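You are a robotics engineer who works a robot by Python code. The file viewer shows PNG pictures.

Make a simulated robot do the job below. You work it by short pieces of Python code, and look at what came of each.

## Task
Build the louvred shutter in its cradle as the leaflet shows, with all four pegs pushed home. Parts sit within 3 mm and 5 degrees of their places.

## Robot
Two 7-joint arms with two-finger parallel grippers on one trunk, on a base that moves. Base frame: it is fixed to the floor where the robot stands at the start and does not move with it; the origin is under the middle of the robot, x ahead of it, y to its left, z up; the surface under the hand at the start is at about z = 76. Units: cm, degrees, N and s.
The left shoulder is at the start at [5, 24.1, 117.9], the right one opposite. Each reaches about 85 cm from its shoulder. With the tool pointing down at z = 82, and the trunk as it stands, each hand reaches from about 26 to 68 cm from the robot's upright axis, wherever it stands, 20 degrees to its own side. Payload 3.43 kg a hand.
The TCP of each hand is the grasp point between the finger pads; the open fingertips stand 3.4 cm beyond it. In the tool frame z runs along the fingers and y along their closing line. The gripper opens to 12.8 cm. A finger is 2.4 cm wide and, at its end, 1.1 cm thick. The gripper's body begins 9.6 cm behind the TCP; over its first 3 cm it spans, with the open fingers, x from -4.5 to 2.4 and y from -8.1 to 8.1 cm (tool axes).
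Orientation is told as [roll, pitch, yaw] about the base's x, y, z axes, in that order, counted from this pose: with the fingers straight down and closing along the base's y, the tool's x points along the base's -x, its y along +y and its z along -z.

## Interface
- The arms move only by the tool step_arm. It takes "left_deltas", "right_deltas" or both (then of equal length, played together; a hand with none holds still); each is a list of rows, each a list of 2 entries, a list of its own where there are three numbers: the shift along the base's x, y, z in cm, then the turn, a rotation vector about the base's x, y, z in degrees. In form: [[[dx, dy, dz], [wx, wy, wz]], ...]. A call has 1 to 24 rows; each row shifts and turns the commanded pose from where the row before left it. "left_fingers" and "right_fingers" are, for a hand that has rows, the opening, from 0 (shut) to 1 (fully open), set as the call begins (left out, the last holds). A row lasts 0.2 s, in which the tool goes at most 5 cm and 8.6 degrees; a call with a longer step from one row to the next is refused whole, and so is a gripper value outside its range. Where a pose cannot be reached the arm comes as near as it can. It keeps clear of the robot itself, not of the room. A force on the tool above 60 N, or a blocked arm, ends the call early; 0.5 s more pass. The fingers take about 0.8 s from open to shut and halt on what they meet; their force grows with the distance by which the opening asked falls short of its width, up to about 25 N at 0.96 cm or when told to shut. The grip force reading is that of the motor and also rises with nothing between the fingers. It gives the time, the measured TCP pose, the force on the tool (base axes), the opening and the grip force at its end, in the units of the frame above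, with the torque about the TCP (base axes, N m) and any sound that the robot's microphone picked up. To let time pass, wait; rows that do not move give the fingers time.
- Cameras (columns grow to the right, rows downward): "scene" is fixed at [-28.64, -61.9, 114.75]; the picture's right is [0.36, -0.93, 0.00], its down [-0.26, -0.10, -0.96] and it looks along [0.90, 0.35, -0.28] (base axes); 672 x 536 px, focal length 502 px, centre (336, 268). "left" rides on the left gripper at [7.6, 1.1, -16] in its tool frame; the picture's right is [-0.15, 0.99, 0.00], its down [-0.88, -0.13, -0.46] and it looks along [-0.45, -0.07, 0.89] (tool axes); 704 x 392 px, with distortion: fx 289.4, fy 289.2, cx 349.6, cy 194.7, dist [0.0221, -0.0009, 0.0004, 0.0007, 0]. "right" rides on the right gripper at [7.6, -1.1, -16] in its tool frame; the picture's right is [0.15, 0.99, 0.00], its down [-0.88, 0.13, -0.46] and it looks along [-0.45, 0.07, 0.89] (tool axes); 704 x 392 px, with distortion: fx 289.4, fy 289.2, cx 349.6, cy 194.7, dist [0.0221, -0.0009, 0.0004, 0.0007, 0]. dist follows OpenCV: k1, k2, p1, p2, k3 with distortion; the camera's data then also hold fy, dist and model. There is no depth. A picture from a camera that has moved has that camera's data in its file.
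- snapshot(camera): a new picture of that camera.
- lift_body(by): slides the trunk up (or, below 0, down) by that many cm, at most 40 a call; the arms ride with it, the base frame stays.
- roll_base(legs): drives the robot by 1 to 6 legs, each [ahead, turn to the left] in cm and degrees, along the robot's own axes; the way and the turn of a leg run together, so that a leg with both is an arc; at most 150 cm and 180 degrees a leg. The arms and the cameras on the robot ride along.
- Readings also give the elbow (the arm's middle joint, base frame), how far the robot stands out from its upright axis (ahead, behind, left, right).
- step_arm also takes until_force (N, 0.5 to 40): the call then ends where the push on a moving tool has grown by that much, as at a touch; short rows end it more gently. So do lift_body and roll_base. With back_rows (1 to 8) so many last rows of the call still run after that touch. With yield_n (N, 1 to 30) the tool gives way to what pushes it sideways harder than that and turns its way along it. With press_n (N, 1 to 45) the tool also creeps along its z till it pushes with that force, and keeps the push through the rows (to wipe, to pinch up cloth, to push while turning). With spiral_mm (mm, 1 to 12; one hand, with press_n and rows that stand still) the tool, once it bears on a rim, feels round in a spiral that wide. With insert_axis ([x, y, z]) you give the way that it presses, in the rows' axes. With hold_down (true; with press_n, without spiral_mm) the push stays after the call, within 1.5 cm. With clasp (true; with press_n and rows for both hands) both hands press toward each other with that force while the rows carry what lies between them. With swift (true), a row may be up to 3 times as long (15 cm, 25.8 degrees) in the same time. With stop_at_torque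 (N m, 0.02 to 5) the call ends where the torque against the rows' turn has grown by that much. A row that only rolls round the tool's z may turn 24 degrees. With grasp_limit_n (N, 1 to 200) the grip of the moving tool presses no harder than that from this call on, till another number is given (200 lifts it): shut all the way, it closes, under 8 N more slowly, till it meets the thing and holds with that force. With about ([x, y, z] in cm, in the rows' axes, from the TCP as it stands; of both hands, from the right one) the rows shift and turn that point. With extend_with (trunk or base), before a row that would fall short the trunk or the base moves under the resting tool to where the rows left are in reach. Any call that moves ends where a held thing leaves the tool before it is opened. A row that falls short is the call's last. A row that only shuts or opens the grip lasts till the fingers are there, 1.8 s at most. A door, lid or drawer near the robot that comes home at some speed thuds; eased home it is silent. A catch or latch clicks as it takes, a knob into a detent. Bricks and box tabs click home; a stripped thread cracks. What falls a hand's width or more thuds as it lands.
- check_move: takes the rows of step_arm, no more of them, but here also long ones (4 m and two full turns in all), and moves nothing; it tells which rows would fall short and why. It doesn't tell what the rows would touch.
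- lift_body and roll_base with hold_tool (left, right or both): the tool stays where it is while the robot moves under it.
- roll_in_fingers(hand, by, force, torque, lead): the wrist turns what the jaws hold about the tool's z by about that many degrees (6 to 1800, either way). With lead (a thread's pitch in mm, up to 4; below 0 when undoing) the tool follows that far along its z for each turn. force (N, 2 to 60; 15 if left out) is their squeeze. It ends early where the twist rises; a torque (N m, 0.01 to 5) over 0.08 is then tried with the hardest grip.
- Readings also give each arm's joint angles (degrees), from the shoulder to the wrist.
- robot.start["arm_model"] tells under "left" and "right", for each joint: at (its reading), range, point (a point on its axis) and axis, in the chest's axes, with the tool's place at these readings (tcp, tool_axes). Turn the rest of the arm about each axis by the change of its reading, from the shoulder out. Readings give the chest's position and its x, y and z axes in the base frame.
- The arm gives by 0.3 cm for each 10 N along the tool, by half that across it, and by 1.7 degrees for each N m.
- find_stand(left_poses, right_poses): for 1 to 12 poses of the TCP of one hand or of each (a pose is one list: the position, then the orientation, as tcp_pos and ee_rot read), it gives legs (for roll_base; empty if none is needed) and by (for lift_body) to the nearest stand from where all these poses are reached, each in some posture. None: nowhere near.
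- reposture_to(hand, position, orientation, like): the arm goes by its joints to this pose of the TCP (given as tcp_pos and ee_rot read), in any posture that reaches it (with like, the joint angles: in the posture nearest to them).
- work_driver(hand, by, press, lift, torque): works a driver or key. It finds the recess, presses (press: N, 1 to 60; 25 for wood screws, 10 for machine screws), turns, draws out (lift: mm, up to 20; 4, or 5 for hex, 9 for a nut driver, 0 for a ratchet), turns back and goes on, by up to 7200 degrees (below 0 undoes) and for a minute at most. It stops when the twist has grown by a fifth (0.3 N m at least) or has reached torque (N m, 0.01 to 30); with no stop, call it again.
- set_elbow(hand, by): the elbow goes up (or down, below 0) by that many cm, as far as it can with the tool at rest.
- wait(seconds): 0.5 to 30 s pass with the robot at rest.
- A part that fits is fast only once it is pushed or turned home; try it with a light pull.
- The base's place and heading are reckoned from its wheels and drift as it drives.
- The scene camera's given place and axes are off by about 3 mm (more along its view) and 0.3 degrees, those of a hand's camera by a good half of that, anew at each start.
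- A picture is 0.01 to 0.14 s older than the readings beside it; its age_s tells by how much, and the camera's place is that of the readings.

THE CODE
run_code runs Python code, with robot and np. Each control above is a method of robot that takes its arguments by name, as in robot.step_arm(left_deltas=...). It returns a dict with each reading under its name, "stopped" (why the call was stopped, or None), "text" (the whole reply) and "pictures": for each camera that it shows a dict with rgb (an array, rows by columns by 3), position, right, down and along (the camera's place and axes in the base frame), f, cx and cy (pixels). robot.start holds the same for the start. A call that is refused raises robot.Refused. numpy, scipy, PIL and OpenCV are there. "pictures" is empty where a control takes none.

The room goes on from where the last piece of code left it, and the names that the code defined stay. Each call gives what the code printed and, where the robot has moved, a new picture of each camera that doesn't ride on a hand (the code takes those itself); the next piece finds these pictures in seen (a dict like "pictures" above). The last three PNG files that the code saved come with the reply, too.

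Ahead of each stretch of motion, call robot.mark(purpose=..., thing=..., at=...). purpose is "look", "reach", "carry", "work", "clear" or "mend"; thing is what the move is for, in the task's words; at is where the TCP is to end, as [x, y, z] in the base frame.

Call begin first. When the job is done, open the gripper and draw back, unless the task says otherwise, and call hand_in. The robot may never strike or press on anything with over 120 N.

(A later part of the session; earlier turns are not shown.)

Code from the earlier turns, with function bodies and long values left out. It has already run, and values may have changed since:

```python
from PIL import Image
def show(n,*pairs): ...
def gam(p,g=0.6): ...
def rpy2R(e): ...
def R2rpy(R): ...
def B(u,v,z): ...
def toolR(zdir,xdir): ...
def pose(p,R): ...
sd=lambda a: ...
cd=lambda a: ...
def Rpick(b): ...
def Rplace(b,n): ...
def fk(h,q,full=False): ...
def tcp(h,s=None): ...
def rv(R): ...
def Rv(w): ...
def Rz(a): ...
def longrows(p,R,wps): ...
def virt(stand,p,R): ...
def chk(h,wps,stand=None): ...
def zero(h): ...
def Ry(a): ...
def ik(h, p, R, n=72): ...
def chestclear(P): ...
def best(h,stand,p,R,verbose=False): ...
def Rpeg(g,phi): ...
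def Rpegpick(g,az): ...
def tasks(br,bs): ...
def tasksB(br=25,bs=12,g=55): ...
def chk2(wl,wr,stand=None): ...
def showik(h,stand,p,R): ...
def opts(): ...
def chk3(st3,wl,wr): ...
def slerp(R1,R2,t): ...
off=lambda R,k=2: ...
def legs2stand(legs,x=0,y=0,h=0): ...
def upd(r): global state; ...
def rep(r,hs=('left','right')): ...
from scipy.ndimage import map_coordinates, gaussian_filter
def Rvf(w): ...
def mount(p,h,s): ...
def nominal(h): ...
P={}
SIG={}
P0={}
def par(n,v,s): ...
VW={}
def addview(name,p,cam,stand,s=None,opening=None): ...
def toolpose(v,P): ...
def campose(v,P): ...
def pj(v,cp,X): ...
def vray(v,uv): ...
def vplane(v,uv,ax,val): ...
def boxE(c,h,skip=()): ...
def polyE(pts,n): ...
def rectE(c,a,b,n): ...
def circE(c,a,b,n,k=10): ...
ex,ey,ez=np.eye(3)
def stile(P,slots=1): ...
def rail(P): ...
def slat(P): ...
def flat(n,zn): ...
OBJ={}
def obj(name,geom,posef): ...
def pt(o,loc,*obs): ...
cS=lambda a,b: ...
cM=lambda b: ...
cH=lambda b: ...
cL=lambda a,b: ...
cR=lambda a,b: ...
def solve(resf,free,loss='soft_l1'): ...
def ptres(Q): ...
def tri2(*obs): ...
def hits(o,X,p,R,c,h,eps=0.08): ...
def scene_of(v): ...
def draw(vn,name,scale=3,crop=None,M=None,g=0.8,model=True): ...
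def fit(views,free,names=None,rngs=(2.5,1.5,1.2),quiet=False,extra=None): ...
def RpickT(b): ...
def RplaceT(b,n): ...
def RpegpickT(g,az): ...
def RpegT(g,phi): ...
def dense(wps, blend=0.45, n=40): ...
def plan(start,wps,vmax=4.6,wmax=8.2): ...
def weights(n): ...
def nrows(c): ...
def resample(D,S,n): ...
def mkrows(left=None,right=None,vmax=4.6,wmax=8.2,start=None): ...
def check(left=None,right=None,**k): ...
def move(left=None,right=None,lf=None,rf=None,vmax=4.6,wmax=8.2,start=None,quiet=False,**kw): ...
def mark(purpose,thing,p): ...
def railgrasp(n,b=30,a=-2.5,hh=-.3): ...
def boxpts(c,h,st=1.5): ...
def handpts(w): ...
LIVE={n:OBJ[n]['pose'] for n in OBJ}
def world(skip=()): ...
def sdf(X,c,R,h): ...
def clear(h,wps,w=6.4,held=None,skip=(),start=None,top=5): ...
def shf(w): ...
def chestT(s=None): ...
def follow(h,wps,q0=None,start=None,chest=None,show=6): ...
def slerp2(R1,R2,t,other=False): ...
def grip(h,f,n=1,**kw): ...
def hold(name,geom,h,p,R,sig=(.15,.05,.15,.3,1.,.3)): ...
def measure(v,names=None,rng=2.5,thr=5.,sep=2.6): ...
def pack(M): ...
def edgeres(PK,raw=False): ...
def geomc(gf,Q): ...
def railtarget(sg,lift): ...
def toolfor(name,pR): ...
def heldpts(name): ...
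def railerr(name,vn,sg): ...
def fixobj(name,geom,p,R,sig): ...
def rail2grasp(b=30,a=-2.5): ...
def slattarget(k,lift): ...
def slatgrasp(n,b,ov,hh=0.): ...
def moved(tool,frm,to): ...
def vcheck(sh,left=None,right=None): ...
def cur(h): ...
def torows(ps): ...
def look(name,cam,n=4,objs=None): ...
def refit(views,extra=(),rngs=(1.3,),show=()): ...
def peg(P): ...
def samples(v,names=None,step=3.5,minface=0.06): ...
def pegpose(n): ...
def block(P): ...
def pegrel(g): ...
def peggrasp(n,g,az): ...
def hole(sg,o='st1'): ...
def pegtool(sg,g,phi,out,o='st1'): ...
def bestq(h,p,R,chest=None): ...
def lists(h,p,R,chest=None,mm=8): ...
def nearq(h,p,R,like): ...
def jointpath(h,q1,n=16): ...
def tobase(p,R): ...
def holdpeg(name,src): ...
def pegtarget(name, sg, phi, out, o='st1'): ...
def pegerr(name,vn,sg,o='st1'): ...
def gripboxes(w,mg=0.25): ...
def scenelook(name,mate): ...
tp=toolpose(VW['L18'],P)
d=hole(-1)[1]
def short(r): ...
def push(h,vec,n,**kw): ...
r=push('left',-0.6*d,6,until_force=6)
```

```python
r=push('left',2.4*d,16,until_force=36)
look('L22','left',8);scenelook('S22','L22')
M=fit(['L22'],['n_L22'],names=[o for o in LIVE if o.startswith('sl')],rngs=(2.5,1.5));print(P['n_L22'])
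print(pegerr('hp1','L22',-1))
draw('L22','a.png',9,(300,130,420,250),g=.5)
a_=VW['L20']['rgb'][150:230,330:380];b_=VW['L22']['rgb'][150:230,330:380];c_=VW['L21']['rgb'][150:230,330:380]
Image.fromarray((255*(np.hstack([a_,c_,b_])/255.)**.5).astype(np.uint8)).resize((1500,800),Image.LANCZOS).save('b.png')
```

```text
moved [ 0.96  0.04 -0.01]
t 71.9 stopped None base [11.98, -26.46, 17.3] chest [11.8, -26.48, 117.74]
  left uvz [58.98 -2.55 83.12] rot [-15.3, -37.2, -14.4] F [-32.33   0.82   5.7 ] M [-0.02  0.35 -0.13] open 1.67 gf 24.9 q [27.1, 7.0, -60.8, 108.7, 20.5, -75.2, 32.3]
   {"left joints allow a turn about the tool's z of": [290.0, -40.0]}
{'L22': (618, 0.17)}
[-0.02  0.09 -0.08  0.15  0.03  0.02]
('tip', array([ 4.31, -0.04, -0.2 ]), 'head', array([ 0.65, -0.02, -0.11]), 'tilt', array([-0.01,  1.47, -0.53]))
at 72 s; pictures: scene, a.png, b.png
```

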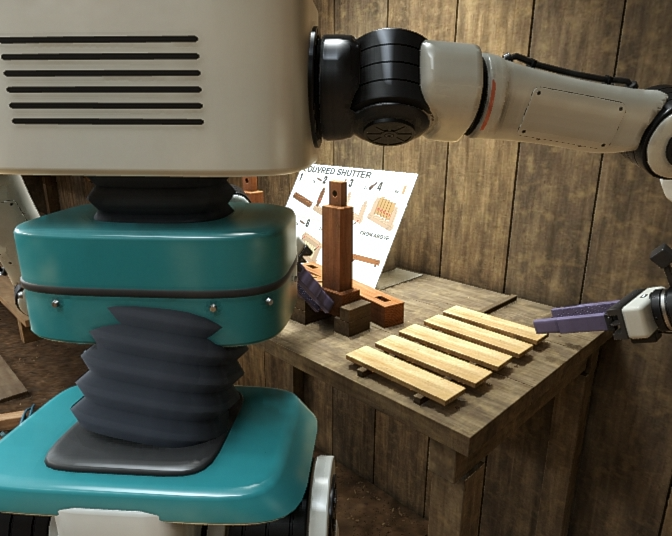

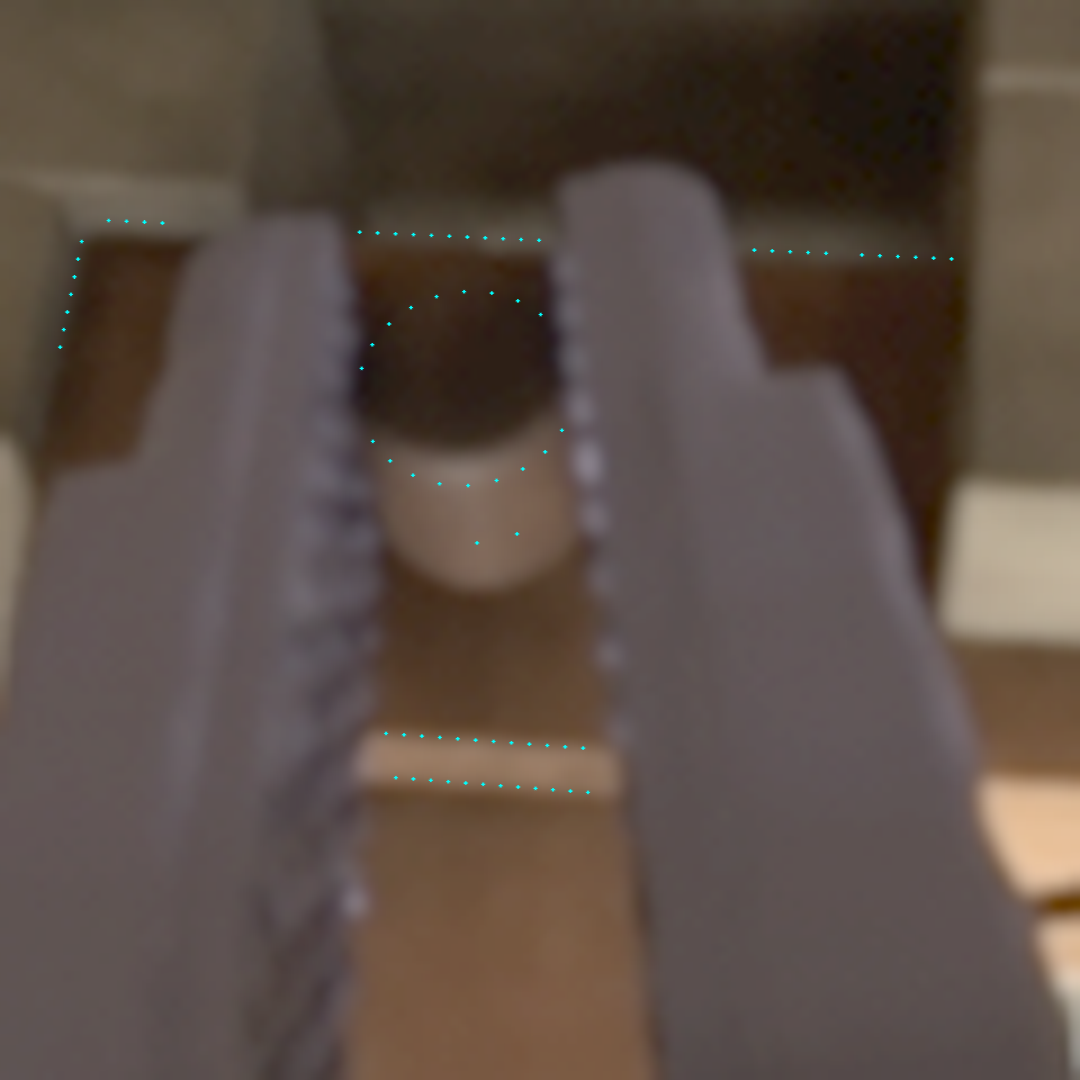

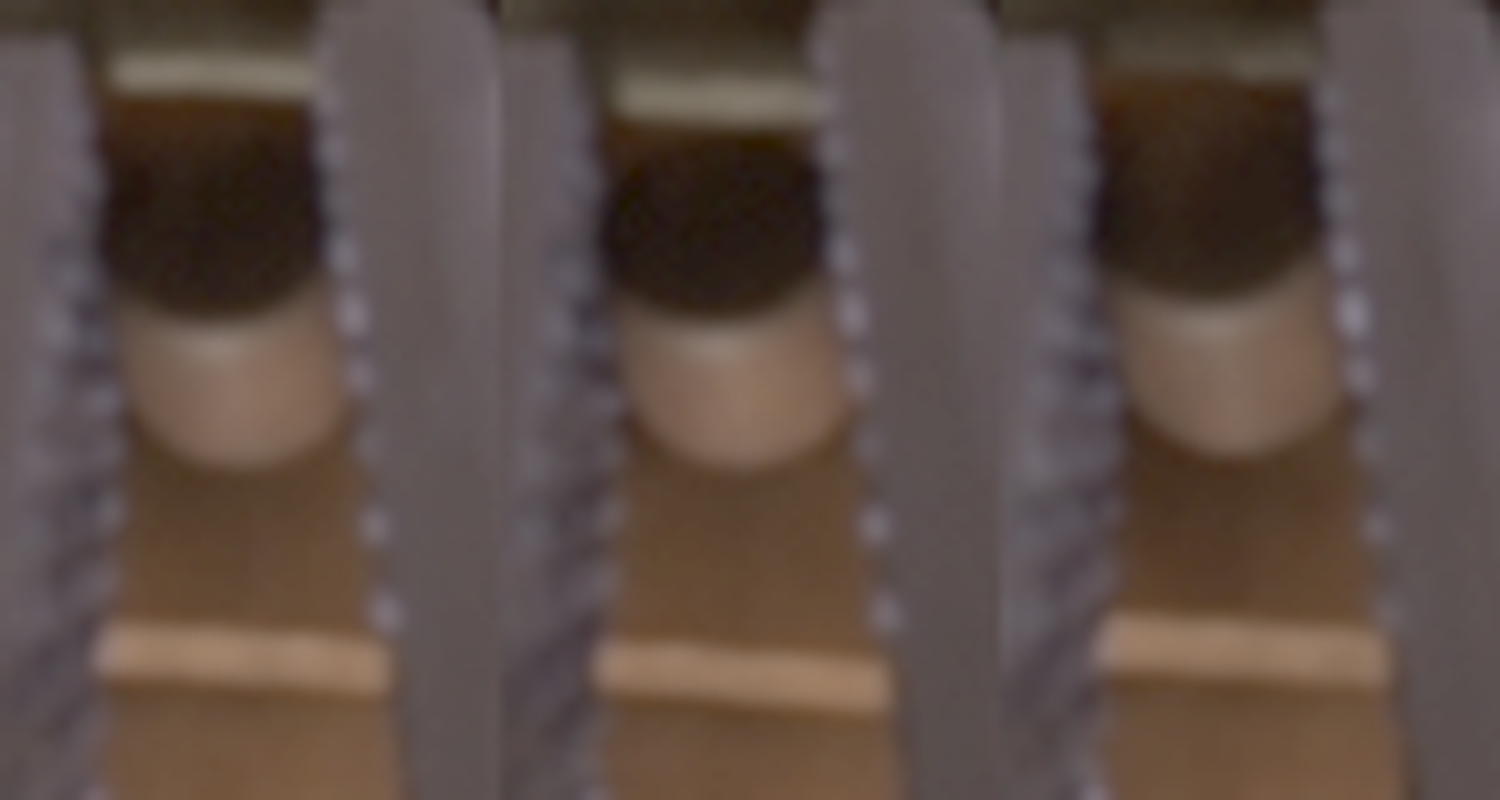

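```python
r=push('left',-1.35*d,5)
r=push('left',-0.5*d,5,until_force=6)
look('L23','left',8)
M=fit(['L23'],['n_L23'],names=[o for o in LIVE if o.startswith('sl')],rngs=(2.5,1.5));print(P['n_L23'])
print(pegerr('hp1','L23',-1))
def strip(names,name,box=(330,150,380,230)):
    Image.fromarray((255*(np.hstack([VW[n]['rgb'][box[1]:box[3],box[0]:box[2]] for n in names])/255.)**.5).astype(np.uint8)).resize(((box[2]-box[0])*10*len(names),(box[3]-box[1])*10),Image.LANCZOS).save(name)
strip(['L20','L22','L23'],'b.png')
```

```text
moved [-0.04 -0.01 -0.05]
t 73.1 stopped None base [12.02, -26.48, 17.2] chest [12.0, -26.68, 117.78]
  left uvz [58.94 -2.56 83.07] rot [-15.5, -38.1, -14.0] F [-3.04 -1.05 -0.6 ] M [ 0.    0.17 -0.12] open 1.64 gf 24.5 q [26.2, 7.8, -60.9, 109.8, 19.4, -74.2, 32.5]
   {"left joints allow a turn about the tool's z of": [300.0, -40.0]}
moved [-0.16  0.13 -0.13]
t 74.4 stopped None base [12.0, -26.47, 17.2] chest [12.02, -26.69, 117.79]
  left uvz [58.79 -2.43 82.94] rot [-15.6, -38.5, -14.0] F [ 2.23 -1.52 -1.7 ] M [-0.03  0.19 -0.14] open 1.64 gf 25.0 q [25.9, 8.2, -61.0, 110.3, 19.2, -73.8, 32.5]
   {"left joints allow a turn about the tool's z of": [300.0, -40.0]}
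{'L23': (607, 0.17)}
[-0.01  0.04 -0.01  0.04  0.02  0.03]
('tip', array([ 4.14,  0.02, -0.11]), 'head', array([ 0.48,  0.03, -0.1 ]), 'tilt', array([-0.  ,  0.18, -0.37]))
at 74 s; pictures: scene, b.png
```

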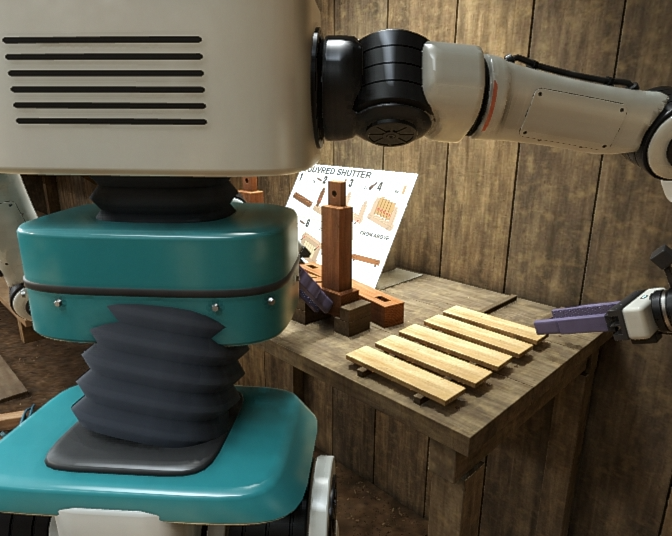

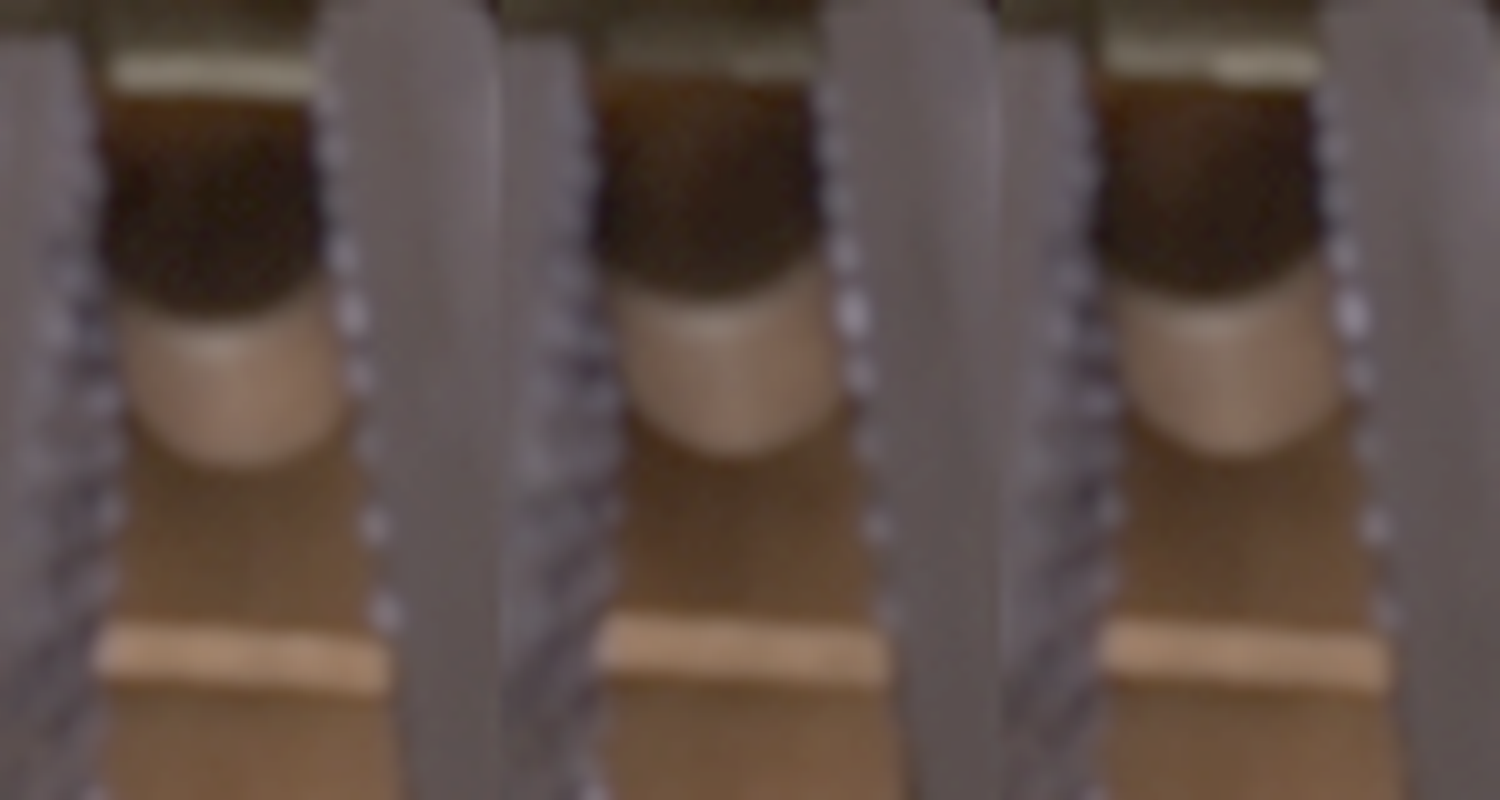

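```python
def edgerow(vn,x0,x1,y0,y1,sign):
    g=(VW[vn]['img']@[.3,.59,.11])[:,x0:x1].mean(1);ys=np.arange(y0,y1,.05);f=map_coordinates(g,[ys-.5],order=3)
    dg=np.gradient(f,ys)*sign;return ys[np.argmax(dg)]
for n in ('L19','L20','L21','L22','L23'):
    a_=edgerow(n,351,356,174,186,1);b_=edgerow(n,351,356,191,201,-1);c_=edgerow(n,350,356,207,217,1);e_=edgerow(n,350,356,215,224,-1)
    tp=toolpose(VW[n],P)
    print(n,'end disc %.2f head rim %.2f stile top %.2f rail %.2f'%(a_,b_,c_,e_),'gap %.2f'%(c_-b_),'stile u',vplane(VW[n],(353,c_),2,83.5)[0].round(2),'head top u',vplane(VW[n],(353,a_),2,81.28+.83)[0].round(2),'head under u',vplane(VW[n],(353,b_),2,81.28+.83)[0].round(2))
```

```text
L19 end disc 183.00 head rim 196.25 stile top 213.75 rail 218.50 gap 17.50 stile u 61.9 head top u 59.68 head under u 62.01
L20 end disc 182.80 head rim 196.25 stile top 213.10 rail 218.00 gap 16.85 stile u 62.06 head top u 59.92 head under u 62.27
L21 end disc 182.75 head rim 196.25 stile top 215.15 rail 219.90 gap 18.90 stile u 62.15 head top u 59.51 head under u 61.88
L22 end disc 180.65 head rim 195.15 stile top 212.25 rail 217.55 gap 17.10 stile u 62.07 head top u 59.91 head under u 62.26
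L23 end disc 180.70 head rim 195.15 stile top 212.90 rail 217.75 gap 17.75 stile u 61.98 head top u 59.62 head under u 62.07
at 74 s; pictures: none, as the robot has not moved
```

```python
r=push('left',1.0*d,8,until_force=9)
mark('clear','peg',cur('left')[0]-4*d)
r=grip('left',3.0/12.8)
look('L24','left',8)
n='L24';M=fit([n],['n_L24'],names=[o for o in LIVE if o.startswith('sl')],rngs=(2.5,1.5))
b_=edgerow(n,351,356,191,201,-1);c_=edgerow(n,350,356,207,217,1);print('gap',c_-b_)
draw('L24','a.png',9,(300,130,420,250),g=.5,model=False)
p0,R0_=cur('left');gp=peggrasp('pg2',50,40);preP=(gp[0]-2.5*gp[1][:,2]+2*ez,gp[1])
del LIVE['hp1']
w=[(p0+[-7,0,4],R0_,.3),(np.array([48,14,91.]),slerp(R0_,gp[1],.25)),(np.array([50,40,92.]),slerp(R0_,gp[1],.8)),preP]
print(check(w+[gp]));print(clear('left',w,3.0,top=6))
```

```text
moved [ 0.23 -0.18  0.14]
t 76.2 stopped stopped in row 6 (left hand): the force on the tool changed by as much as was asked; the commanded pose now lies on the row's line, as far along as the tool got base [12.0, -26.47, 17.2] chest [11.99, -26.66, 117.79]
  left uvz [59.01 -2.62 83.08] rot [-15.6, -38.1, -14.1] F [-1.63 -0.52  0.  ] M [-0.01  0.06 -0.08] open 1.64 gf 24.9 q [26.3, 7.8, -60.8, 109.8, 19.7, -74.1, 32.3]
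   {"left joints allow a turn about the tool's z of": [300.0, -40.0], 'stopped in row 6 (left hand)': "the force on the tool changed by as much as was asked; the commanded pose now lies on the row's line, as far along as the tool got"}
["stopped in row 6 (left hand): the force on the tool changed by as much as was asked; the commanded pose now lies on the row's line, as far along as the tool got"]
t 76.8 stopped None base [11.99, -26.46, 17.2] chest [11.98, -26.66, 117.79]
  left uvz [59.01 -2.49 83.03] rot [-15.7, -38.6, -13.8] F [-2.95  0.2   0.7 ] M [ 0.02  0.05 -0.02] open 3.04 gf 0.1 q [26.0, 8.1, -60.8, 110.0, 19.1, -73.6, 32.5]
   {"left joints allow a turn about the tool's z of": [300.0, -40.0]}
{'L24': (601, 0.16)}
gap 18.2000000000005
(24, 'every row is in reach')
[(-0.1, ('fing', 'st1.0'), 0.0), (0.87, ('fing', 'cr0'), 0.0), (1.22, ('fing', 'cr4'), 0.0), (1.64, ('fing', 'railR.2'), 0.0), (1.67, ('fing', 'railR.0'), 0.0), (2.24, ('fing', 'pg1.2'), 0.98)]
at 77 s; pictures: scene, a.png
```

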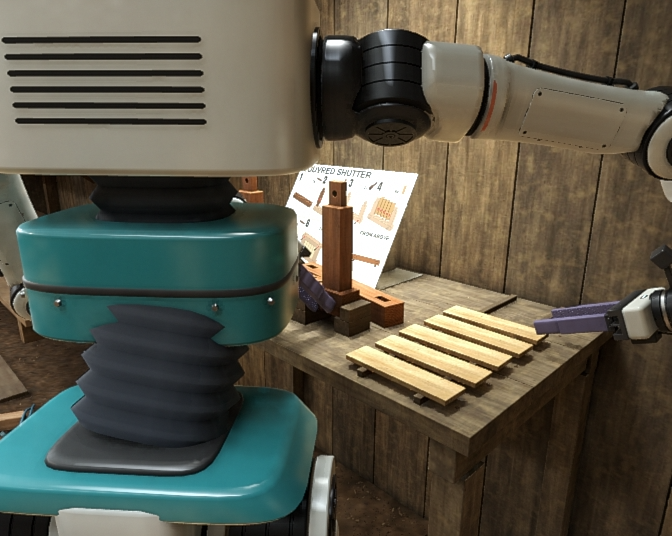

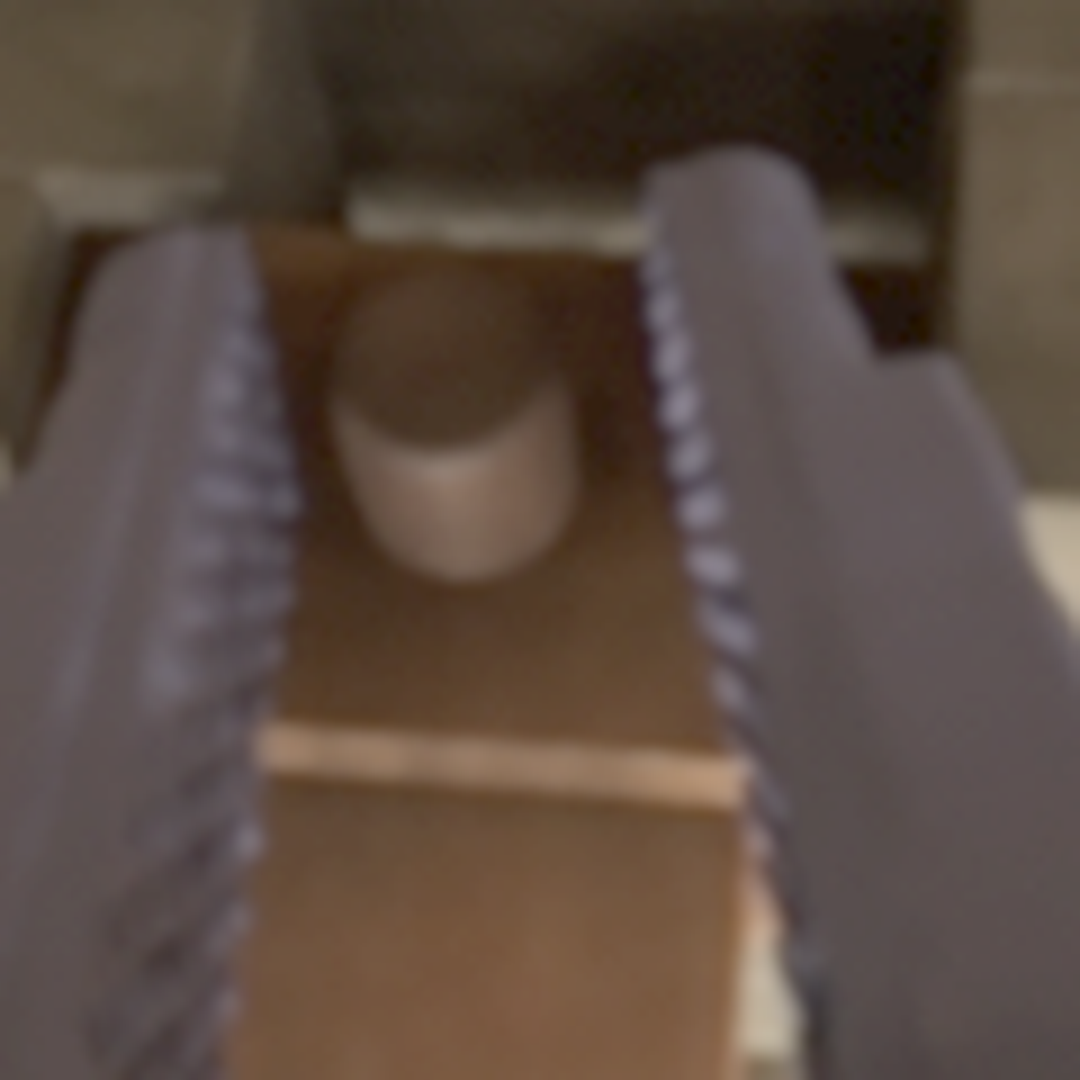

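```python
mark('work','peg',p0-2*d)
r=push('left',-3.1*d+[0,-.05,0.05],3)
r=grip('left',0.02)
r=push('left',1.9*d,10,until_force=8)
pp=cur('left');print('corner u',(pp[0]+pp[1]@np.array([-1.2,0,3.4])))
```

```text
moved [-3.26 -0.16  0.27]
t 77.8 stopped None base [11.99, -26.47, 17.2] chest [11.98, -26.66, 117.79]
  left uvz [55.74 -2.65 83.3 ] rot [-15.8, -38.7, -13.6] F [ 0.56 -0.51 -0.4 ] M [-0.01 -0.    0.04] open 3.07 gf 0.1 q [22.8, 11.9, -61.4, 116.8, 17.4, -75.1, 33.9]
   {"left joints allow a turn about the tool's z of": [300.0, -40.0]}
t 78.3 stopped None base [11.99, -26.47, 17.2] chest [12.0, -26.67, 117.79]
  left uvz [55.78 -2.71 83.18] rot [-15.8, -38.7, -13.6] F [-0.68  1.01 -0.2 ] M [-0.04 -0.05  0.01] open 0.29 gf 0.0 q [22.8, 11.9, -61.3, 116.7, 17.5, -75.1, 33.8]
   {"left joints allow a turn about the tool's z of": [300.0, -40.0]}
moved [ 1.24  0.09 -0.09]
t 80.8 stopped stopped in row 10 (left hand): the force on the tool changed by as much as was asked; the commanded pose now lies on the row's line, as far along as the tool got base [12.0, -26.47, 17.2] chest [11.97, -26.65, 117.79]
  left uvz [57.02 -2.62 83.09] rot [-15.6, -38.1, -13.9] F [-3.14 -0.11  0.3 ] M [0.04 0.07 0.  ] open 0.29 gf 0.0 q [24.2, 10.1, -61.0, 113.9, 18.6, -75.3, 33.2]
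   {"left joints allow a turn about the tool's z of": [300.0, -40.0], 'stopped in row 10 (left hand)': "the force on the tool changed by as much as was asked; the commanded pose now lies on the row's line, as far along as the tool got"}
["stopped in row 10 (left hand): the force on the tool changed by as much as was asked; the commanded pose now lies on the row's line, as far along as the tool got"]
corner u [60.15 -2.99 81.25]
at 81 s; pictures: scene
```

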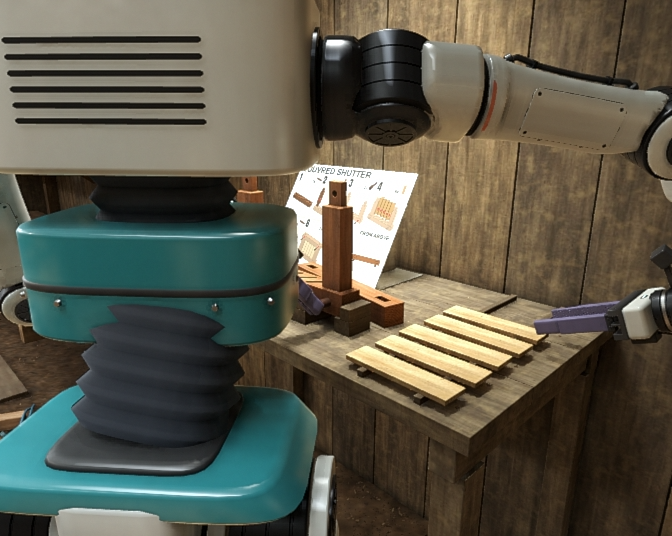

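```python
RPEG=np.c_[ez,ey,-ex]
fixobj('pegRB',peg,hole(-1)[0]+.12*d,RPEG,[.2,.1,.1,1,1,1])
P['pg_dim'][:]=P0['pg_dim'][:]=[.84,2.0,.46,3.85];SIG['pg_dim']=np.array([.01,.02,.01,.1])
p0,R0_=cur('left');gp=peggrasp('pg2',50,40);preP=(gp[0]-2.5*gp[1][:,2]+2*ez,gp[1])
w=[(p0+[-6,0,4],R0_,.3),(np.array([48,14,91.]),slerp(R0_,gp[1],.25)),(np.array([50,40,92.]),slerp(R0_,gp[1],.8)),preP]
c=check(w+[gp]);print(c);print(clear('left',w,3.2,top=6))
if c[1].startswith('every'):
    mark('reach','peg',gp[0])
    r=move(left=w,lf=3.2/12.8)
    look('L25','left',6);M=fit(['L25'],['n_L25'],rngs=(2,1.3));print(P['n_L25']);draw('L25','a.png',6,(260,100,480,250))
```

```text
(24, 'every row is in reach')
[(0.71, ('fing', 'pegRB.2'), 0.0), (0.9, ('fing', 'pegRB.1'), 0.0), (1.0, ('fing', 'cr0'), 0.0), (1.24, ('fing', 'pegRB.0'), 0.0), (1.84, ('fing', 'cr4'), 0.0), (1.89, ('fing', 'st1.0'), 0.0)]
left rows 23 err [-0.15 -0.15  0.  ] [-0.07  0.59 -0.34]
t 85.8 stopped None base [11.99, -26.47, 17.2] chest [11.99, -26.67, 117.79]
  left uvz [57.29 48.68 87.13] rot [-0.5, 49.5, -165.1] F [-0.19  0.9  -0.5 ] M [ 0.02 -0.    0.01] open 3.21 gf 0.0 q [64.6, 39.2, -76.2, 73.4, 36.5, -42.6, -131.3]
   {"left joints allow a turn about the tool's z of": [100.0, -330.0]}
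{'L25': (40, 0.25)}
[ 0.08  0.02  0.04  0.02 -0.02 -0.02]
at 86 s; pictures: scene, a.png
```

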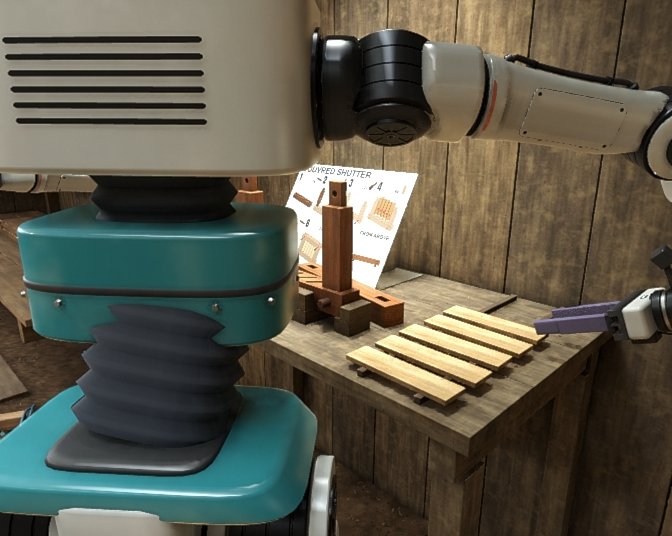

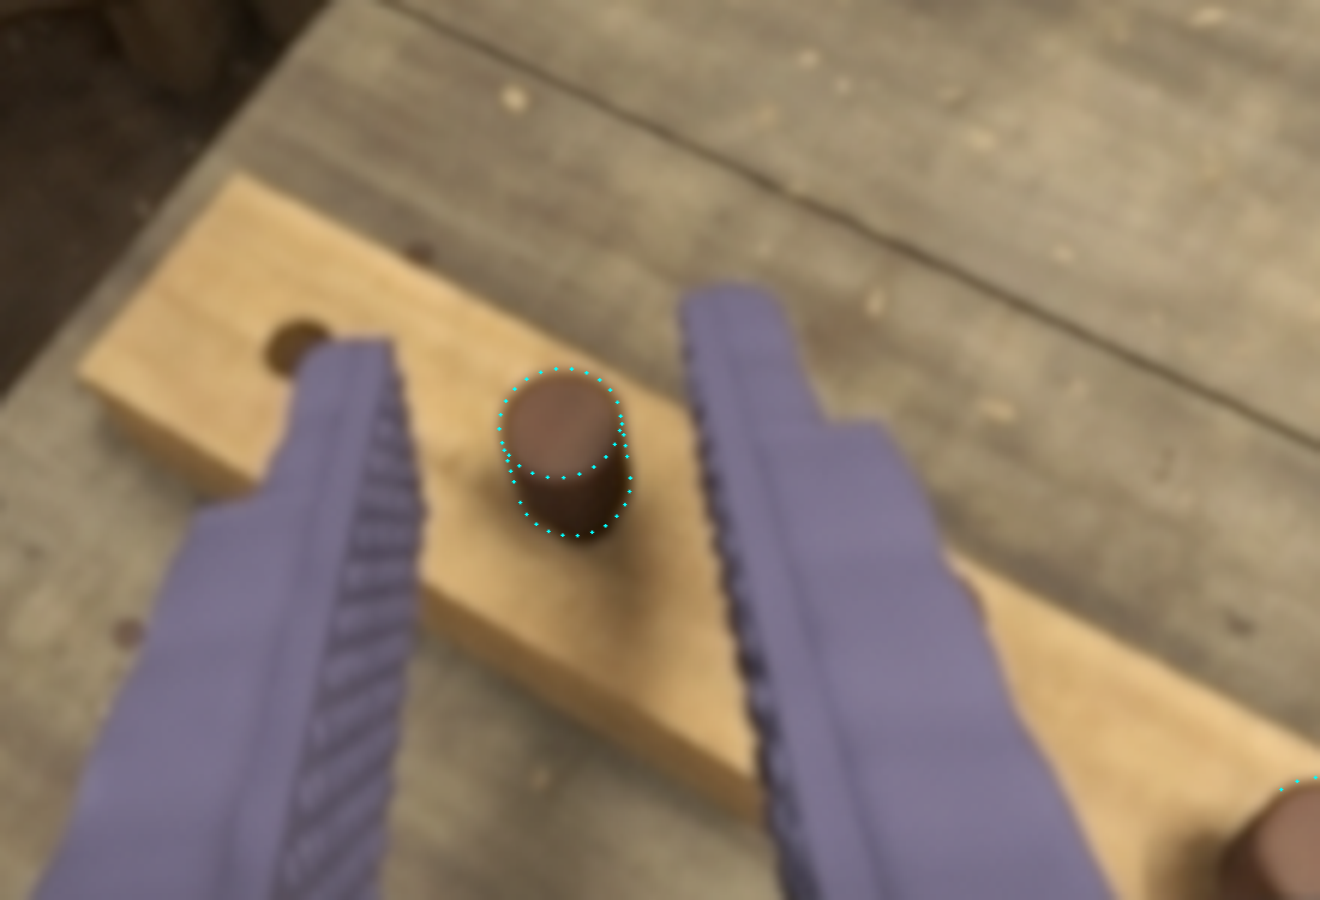

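```python
P['z_pg'][0]=80.05
def pegrel(g):
    p=np.array([-sd(g),0,cd(g)]);q=np.array([cd(g),0,sd(g)]);c=np.array([-1.2,0,3.4])
    return (c@p+.42)*p+(c@q-.08)*q,p
M=fit(['L25'],['n_L25'],rngs=(1.5,),quiet=True)
gp=peggrasp('pg2',50,40)
r=move(left=[gp],vmax=2.,start={'left':toolpose(VW['L25'],P)})
r=grip('left',0)
holdpeg('hp2','pg2');print(OBJ['hp2']['rel'](P)[0],OBJ['hp1']['rel'](P)[0])
p0,R0_=cur('left');a=pegtarget('hp2',1,8,5.1);up=(p0+[0,0,5.],R0_)
w=[(p0+[-3,-1,8.5],slerp(R0_,a[1],.1)),(np.array([50,39,90.]),slerp(R0_,a[1],.55)),(np.array([48.5,27,85.5]),slerp(R0_,a[1],.95)),a]
c=check([up]+w+[pegtarget('hp2',1,8,0)]);print(c);cl=clear('left',w,1.7,heldpts('hp2'),('hp2',),start=up,top=6);print(cl)
if c[1].startswith('every') and cl[0][0]>.8:
    mark('carry','peg',pegtarget('hp2',1,8,0)[0])
    r=move(left=[up],vmax=2.5,quiet=True)
    r=move(left=w,start={'left':up})
    look('L26','left',10);draw('L26','a.png',2.5,g=.6)
```

```text
left rows 3 err [ 0.12  0.2  -0.05] [-0.1  -0.08  0.33]
t 86.8 stopped None base [11.99, -26.46, 17.2] chest [12.0, -26.66, 117.79]
  left uvz [59.03 50.26 83.52] rot [0.2, 50.0, -163.9] F [-0.29 -0.57 -0.3 ] M [-0.01 -0.02 -0.04] open 3.21 gf 0.0 q [62.8, 33.4, -76.7, 61.8, 36.0, -35.8, -132.7]
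   {"left joints allow a turn about the tool's z of": [100.0, -330.0]}
t 87.6 stopped None base [11.99, -26.47, 17.2] chest [11.99, -26.67, 117.79]
  left uvz [58.93 50.1  83.71] rot [0.2, 50.0, -164.0] F [0.46 0.43 0.4 ] M [-0.02 -0.01 -0.05] open 1.62 gf 25.4 q [62.8, 33.5, -76.7, 62.0, 36.0, -35.9, -132.6]
   {"left joints allow a turn about the tool's z of": [100.0, -330.0]}
[-1.7  -0.    3.67] [-1.7  -0.02  3.78]
(23, 'every row is in reach')
[(1.25, ('held', 'st1.0'), 1.0), (2.25, ('held', 'pegblk'), 0.0), (2.67, ('held', 'railL.0'), 1.0), (2.93, ('held', 'railL.2'), 1.0), (3.02, ('held', 'pg1.0'), 0.18), (3.04, ('held', 'pg1.1'), 0.16)]
left rows 21 err [-0.03  0.12 -0.21] [-0.06 -0.19  0.08]
t 93.2 stopped None base [11.99, -26.46, 17.2] chest [11.99, -26.66, 117.77]
  left uvz [53.1  24.78 82.77] rot [-10.5, -39.7, -17.2] F [-0.54 -0.02 -0.1 ] M [ 0.01 -0.03  0.01] open 1.6 gf 25.4 q [33.9, 40.4, -46.3, 101.8, 57.7, -56.7, 2.6]
   {"left joints allow a turn about the tool's z of": [190.0, -210.0]}
at 93 s; pictures: scene, a.png
```

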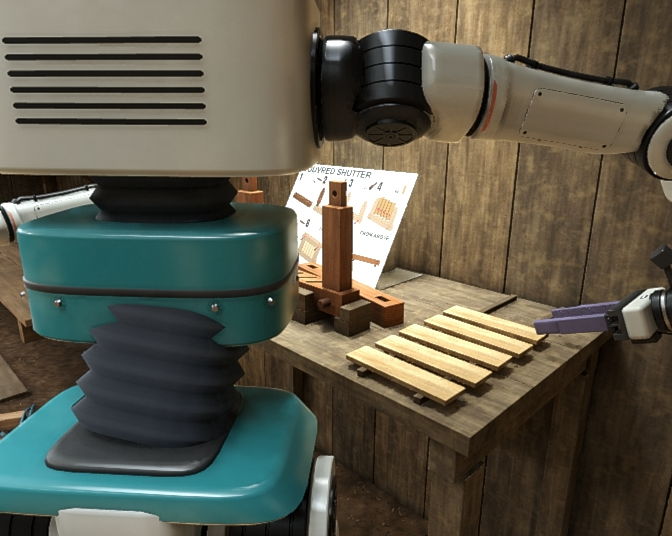

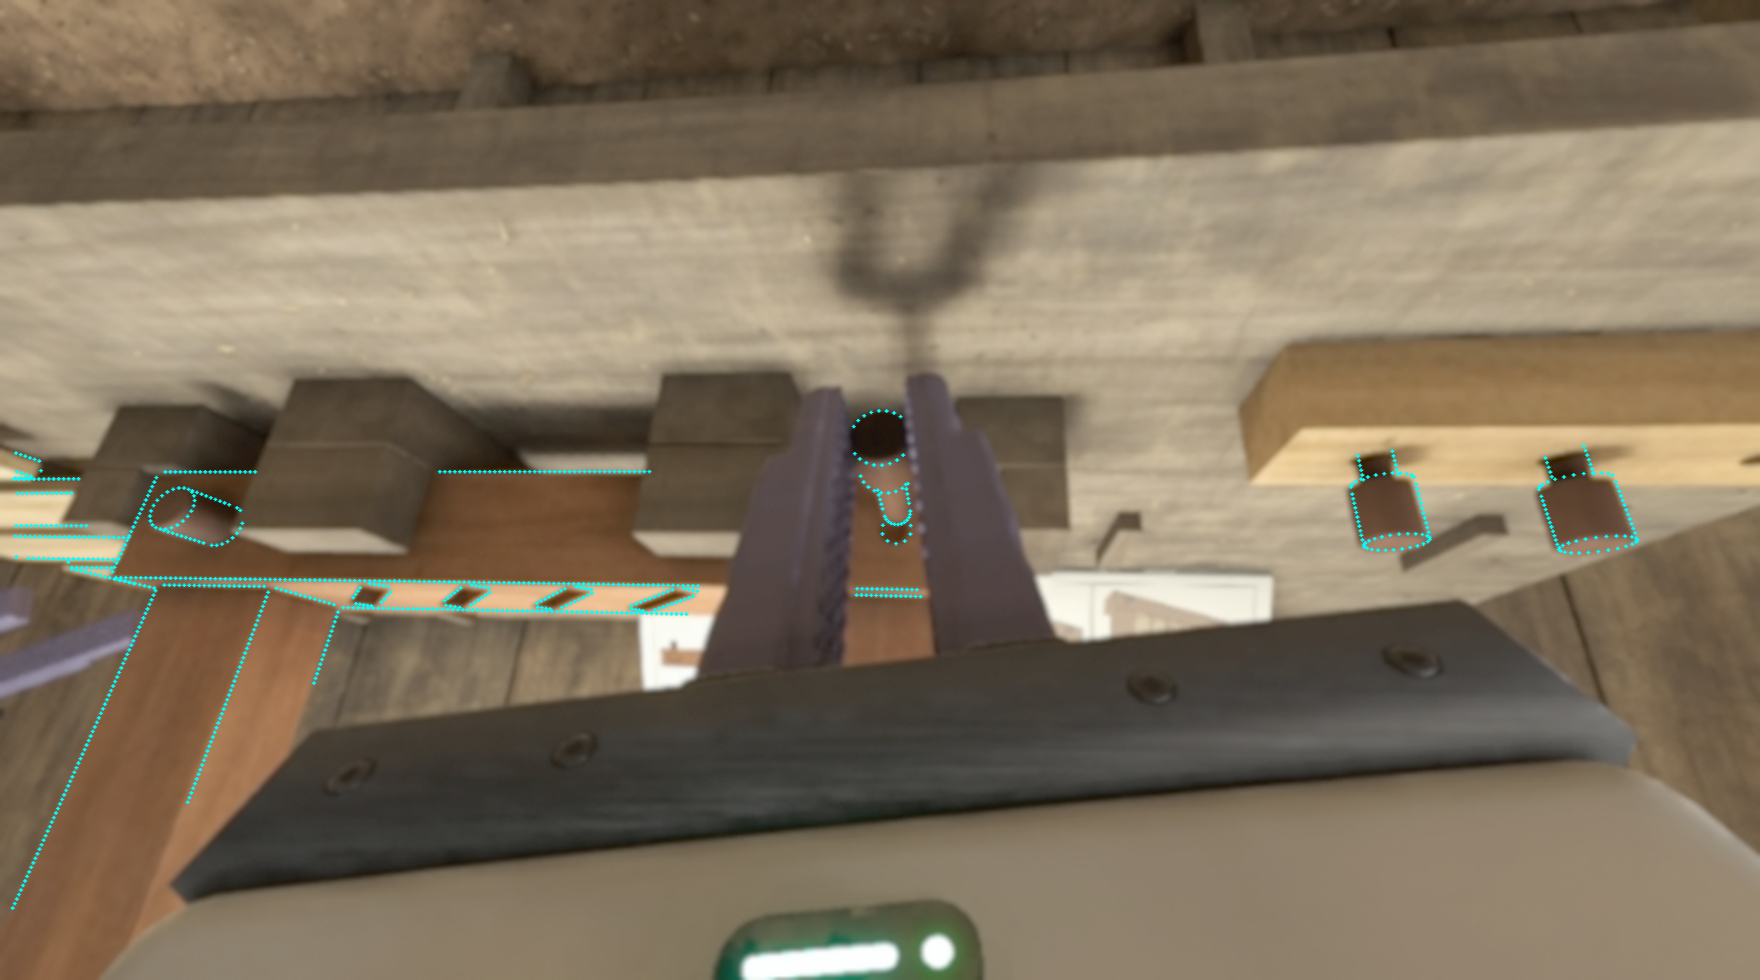

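```python
ST0=P['st1'].copy()
SIG['st1']=np.array([.15,.1,.4])
scenelook('S26','L26')
M=fit(['L26','S26'],['n_L26','st1','f_railL','f_railR','f_pegRB','h_hp2'],rngs=(2.5,1.5))
print(P['n_L26']);print(pegerr('hp2','L26',1))
draw('L26','a.png',12,(320,150,400,245),M,g=.5)
```

```text
{'L26': (451, 0.19), 'S26': (583, 0.1)}
  st1 [64.47, 10.796, 0.66] +- [0.02 0.02 0.07]
  f_railL [-0.074, -0.001, -0.034, 0.641, 0.106, -0.157] +- [0.13 0.15 0.04 1.36 1.5  1.49]
  f_railR [0.082, 0.027, -0.059, 0.048, 0.125, 0.116] +- [0.02 0.02 0.01 0.16 0.16 0.26]
  f_pegRB [-0.028, -0.014, -0.086, 0.058, -1.362, 0.019] +- [0.02 0.03 0.02 1.   0.51 0.66]
  h_hp2 [0.024, -0.038, 0.096, 0.066, -0.125, 0.069] +- [0.03 0.01 0.07 0.4  0.16 0.34]
[ 0.04  0.09 -0.07 -0.02  0.05  0.07]
('tip', array([-1.12,  0.16, -0.34]), 'head', array([-4.97,  0.14, -0.36]), 'tilt', array([ 0.  , -0.25, -0.34]))
at 93 s; pictures: a.png
```

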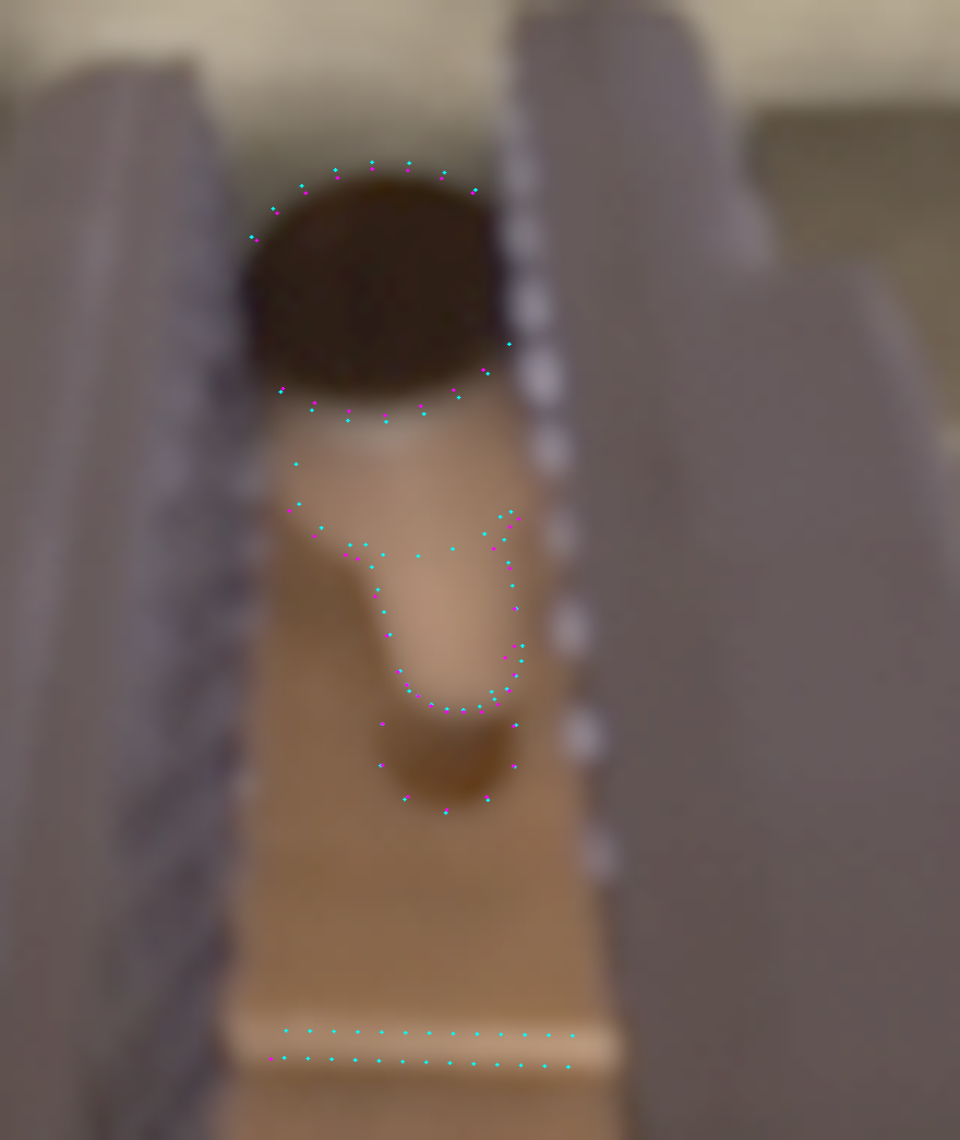

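```python
a=pegtarget('hp2',1,8,4.45);a=(a[0]-[0,0,.03],a[1]);d=hole(1)[1]
mark('work','peg',a[0]+4.5*d)
r=move(left=[a],vmax=.5,wmax=.5,start={'left':toolpose(VW['L26'],P)})
look('L27','left',8);M=fit(['L27'],['n_L27'],rngs=(2,1.5));e=pegerr('hp2','L27',1);print(e)
if abs(e[1][1])<.15 and abs(e[1][2]+.03)<.15:
    tp=toolpose(VW['L27'],P);cor=np.array([0,-e[1][1],-e[1][2]-.04])*.8
    r=move(left=[(tp[0]+.3*d+cor,tp[1],.2),(tp[0]+4.2*d+cor,tp[1])],vmax=.45,start={'left':tp},until_force=8)
    if not r['stopped']: r=push('left',1.4*d,10,until_force=12)
    look('L28','left',8);M=fit(['L28'],['n_L28','st1'],rngs=(2,1.5));print(pegerr('hp2','L28',1))
    b_=edgerow('L28',351,356,191,201,-1);c_=edgerow('L28',350,356,207,217,1);print('gap',c_-b_)
    draw('L28','a.png',9,(300,130,420,250),g=.5)
```

```text
left rows 2 err [-0.01 -0.07  0.19] [-0.05 -0.33  0.19]
t 93.9 stopped None base [12.0, -26.47, 17.2] chest [12.0, -26.67, 117.77]
  left uvz [53.62 24.57 83.23] rot [-10.5, -39.7, -16.6] F [-0.17  0.14 -1.1 ] M [ 0.   -0.01 -0.02] open 1.6 gf 24.6 q [34.5, 39.6, -46.5, 102.0, 56.7, -57.6, 4.1]
   {"left joints allow a turn about the tool's z of": [190.0, -210.0]}
{'L27': (453, 0.18)}
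('tip', array([-0.65, -0.06,  0.05]), 'head', array([-4.5 , -0.11,  0.04]), 'tilt', array([ 0.  , -0.19,  0.17]))
left rows 11 err [-0.01 -0.    0.11] [-0.09  0.26 -0.09]
t 96.4 stopped None base [12.0, -26.47, 17.2] chest [12.01, -26.66, 117.76]
  left uvz [57.77 24.67 83.13] rot [-10.5, -39.3, -16.7] F [-1.85 -0.29 -2.8 ] M [0.04 0.17 0.01] open 1.6 gf 25.2 q [39.4, 32.4, -48.3, 93.6, 55.6, -59.0, 2.9]
   {"left joints allow a turn about the tool's z of": [190.0, -210.0]}
moved [ 0.75 -0.06 -0.01]
t 99.0 stopped stopped in row 10 (left hand): the force on the tool changed by as much as was asked; the commanded pose now lies on the row's line, as far along as the tool got base [12.0, -26.47, 17.2] chest [11.97, -26.65, 117.77]
  left uvz [58.52 24.6  83.12] rot [-10.4, -38.7, -17.2] F [-3.53  0.04 -1.4 ] M [-0.    0.13  0.01] open 1.6 gf 24.9 q [40.6, 31.0, -48.6, 91.6, 56.0, -59.6, 2.1]
   {"left joints allow a turn about the tool's z of": [190.0, -210.0], 'stopped in row 10 (left hand)': "the force on the tool changed by as much as was asked; the commanded pose now lies on the row's line, as far along as the tool got"}
["stopped in row 10 (left hand): the force on the tool changed by as much as was asked; the commanded pose now lies on the row's line, as far along as the tool got"]
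{'L28': (366, 0.25)}
  st1 [64.544, 10.814, 0.225] +- [0.01 0.02 0.07]
('tip', array([ 4.17, -0.1 , -0.14]), 'head', array([ 0.32, -0.12, -0.09]), 'tilt', array([-0.  ,  0.77,  0.08]))
gap 16.300000000000068
at 99 s; pictures: scene, a.png
```

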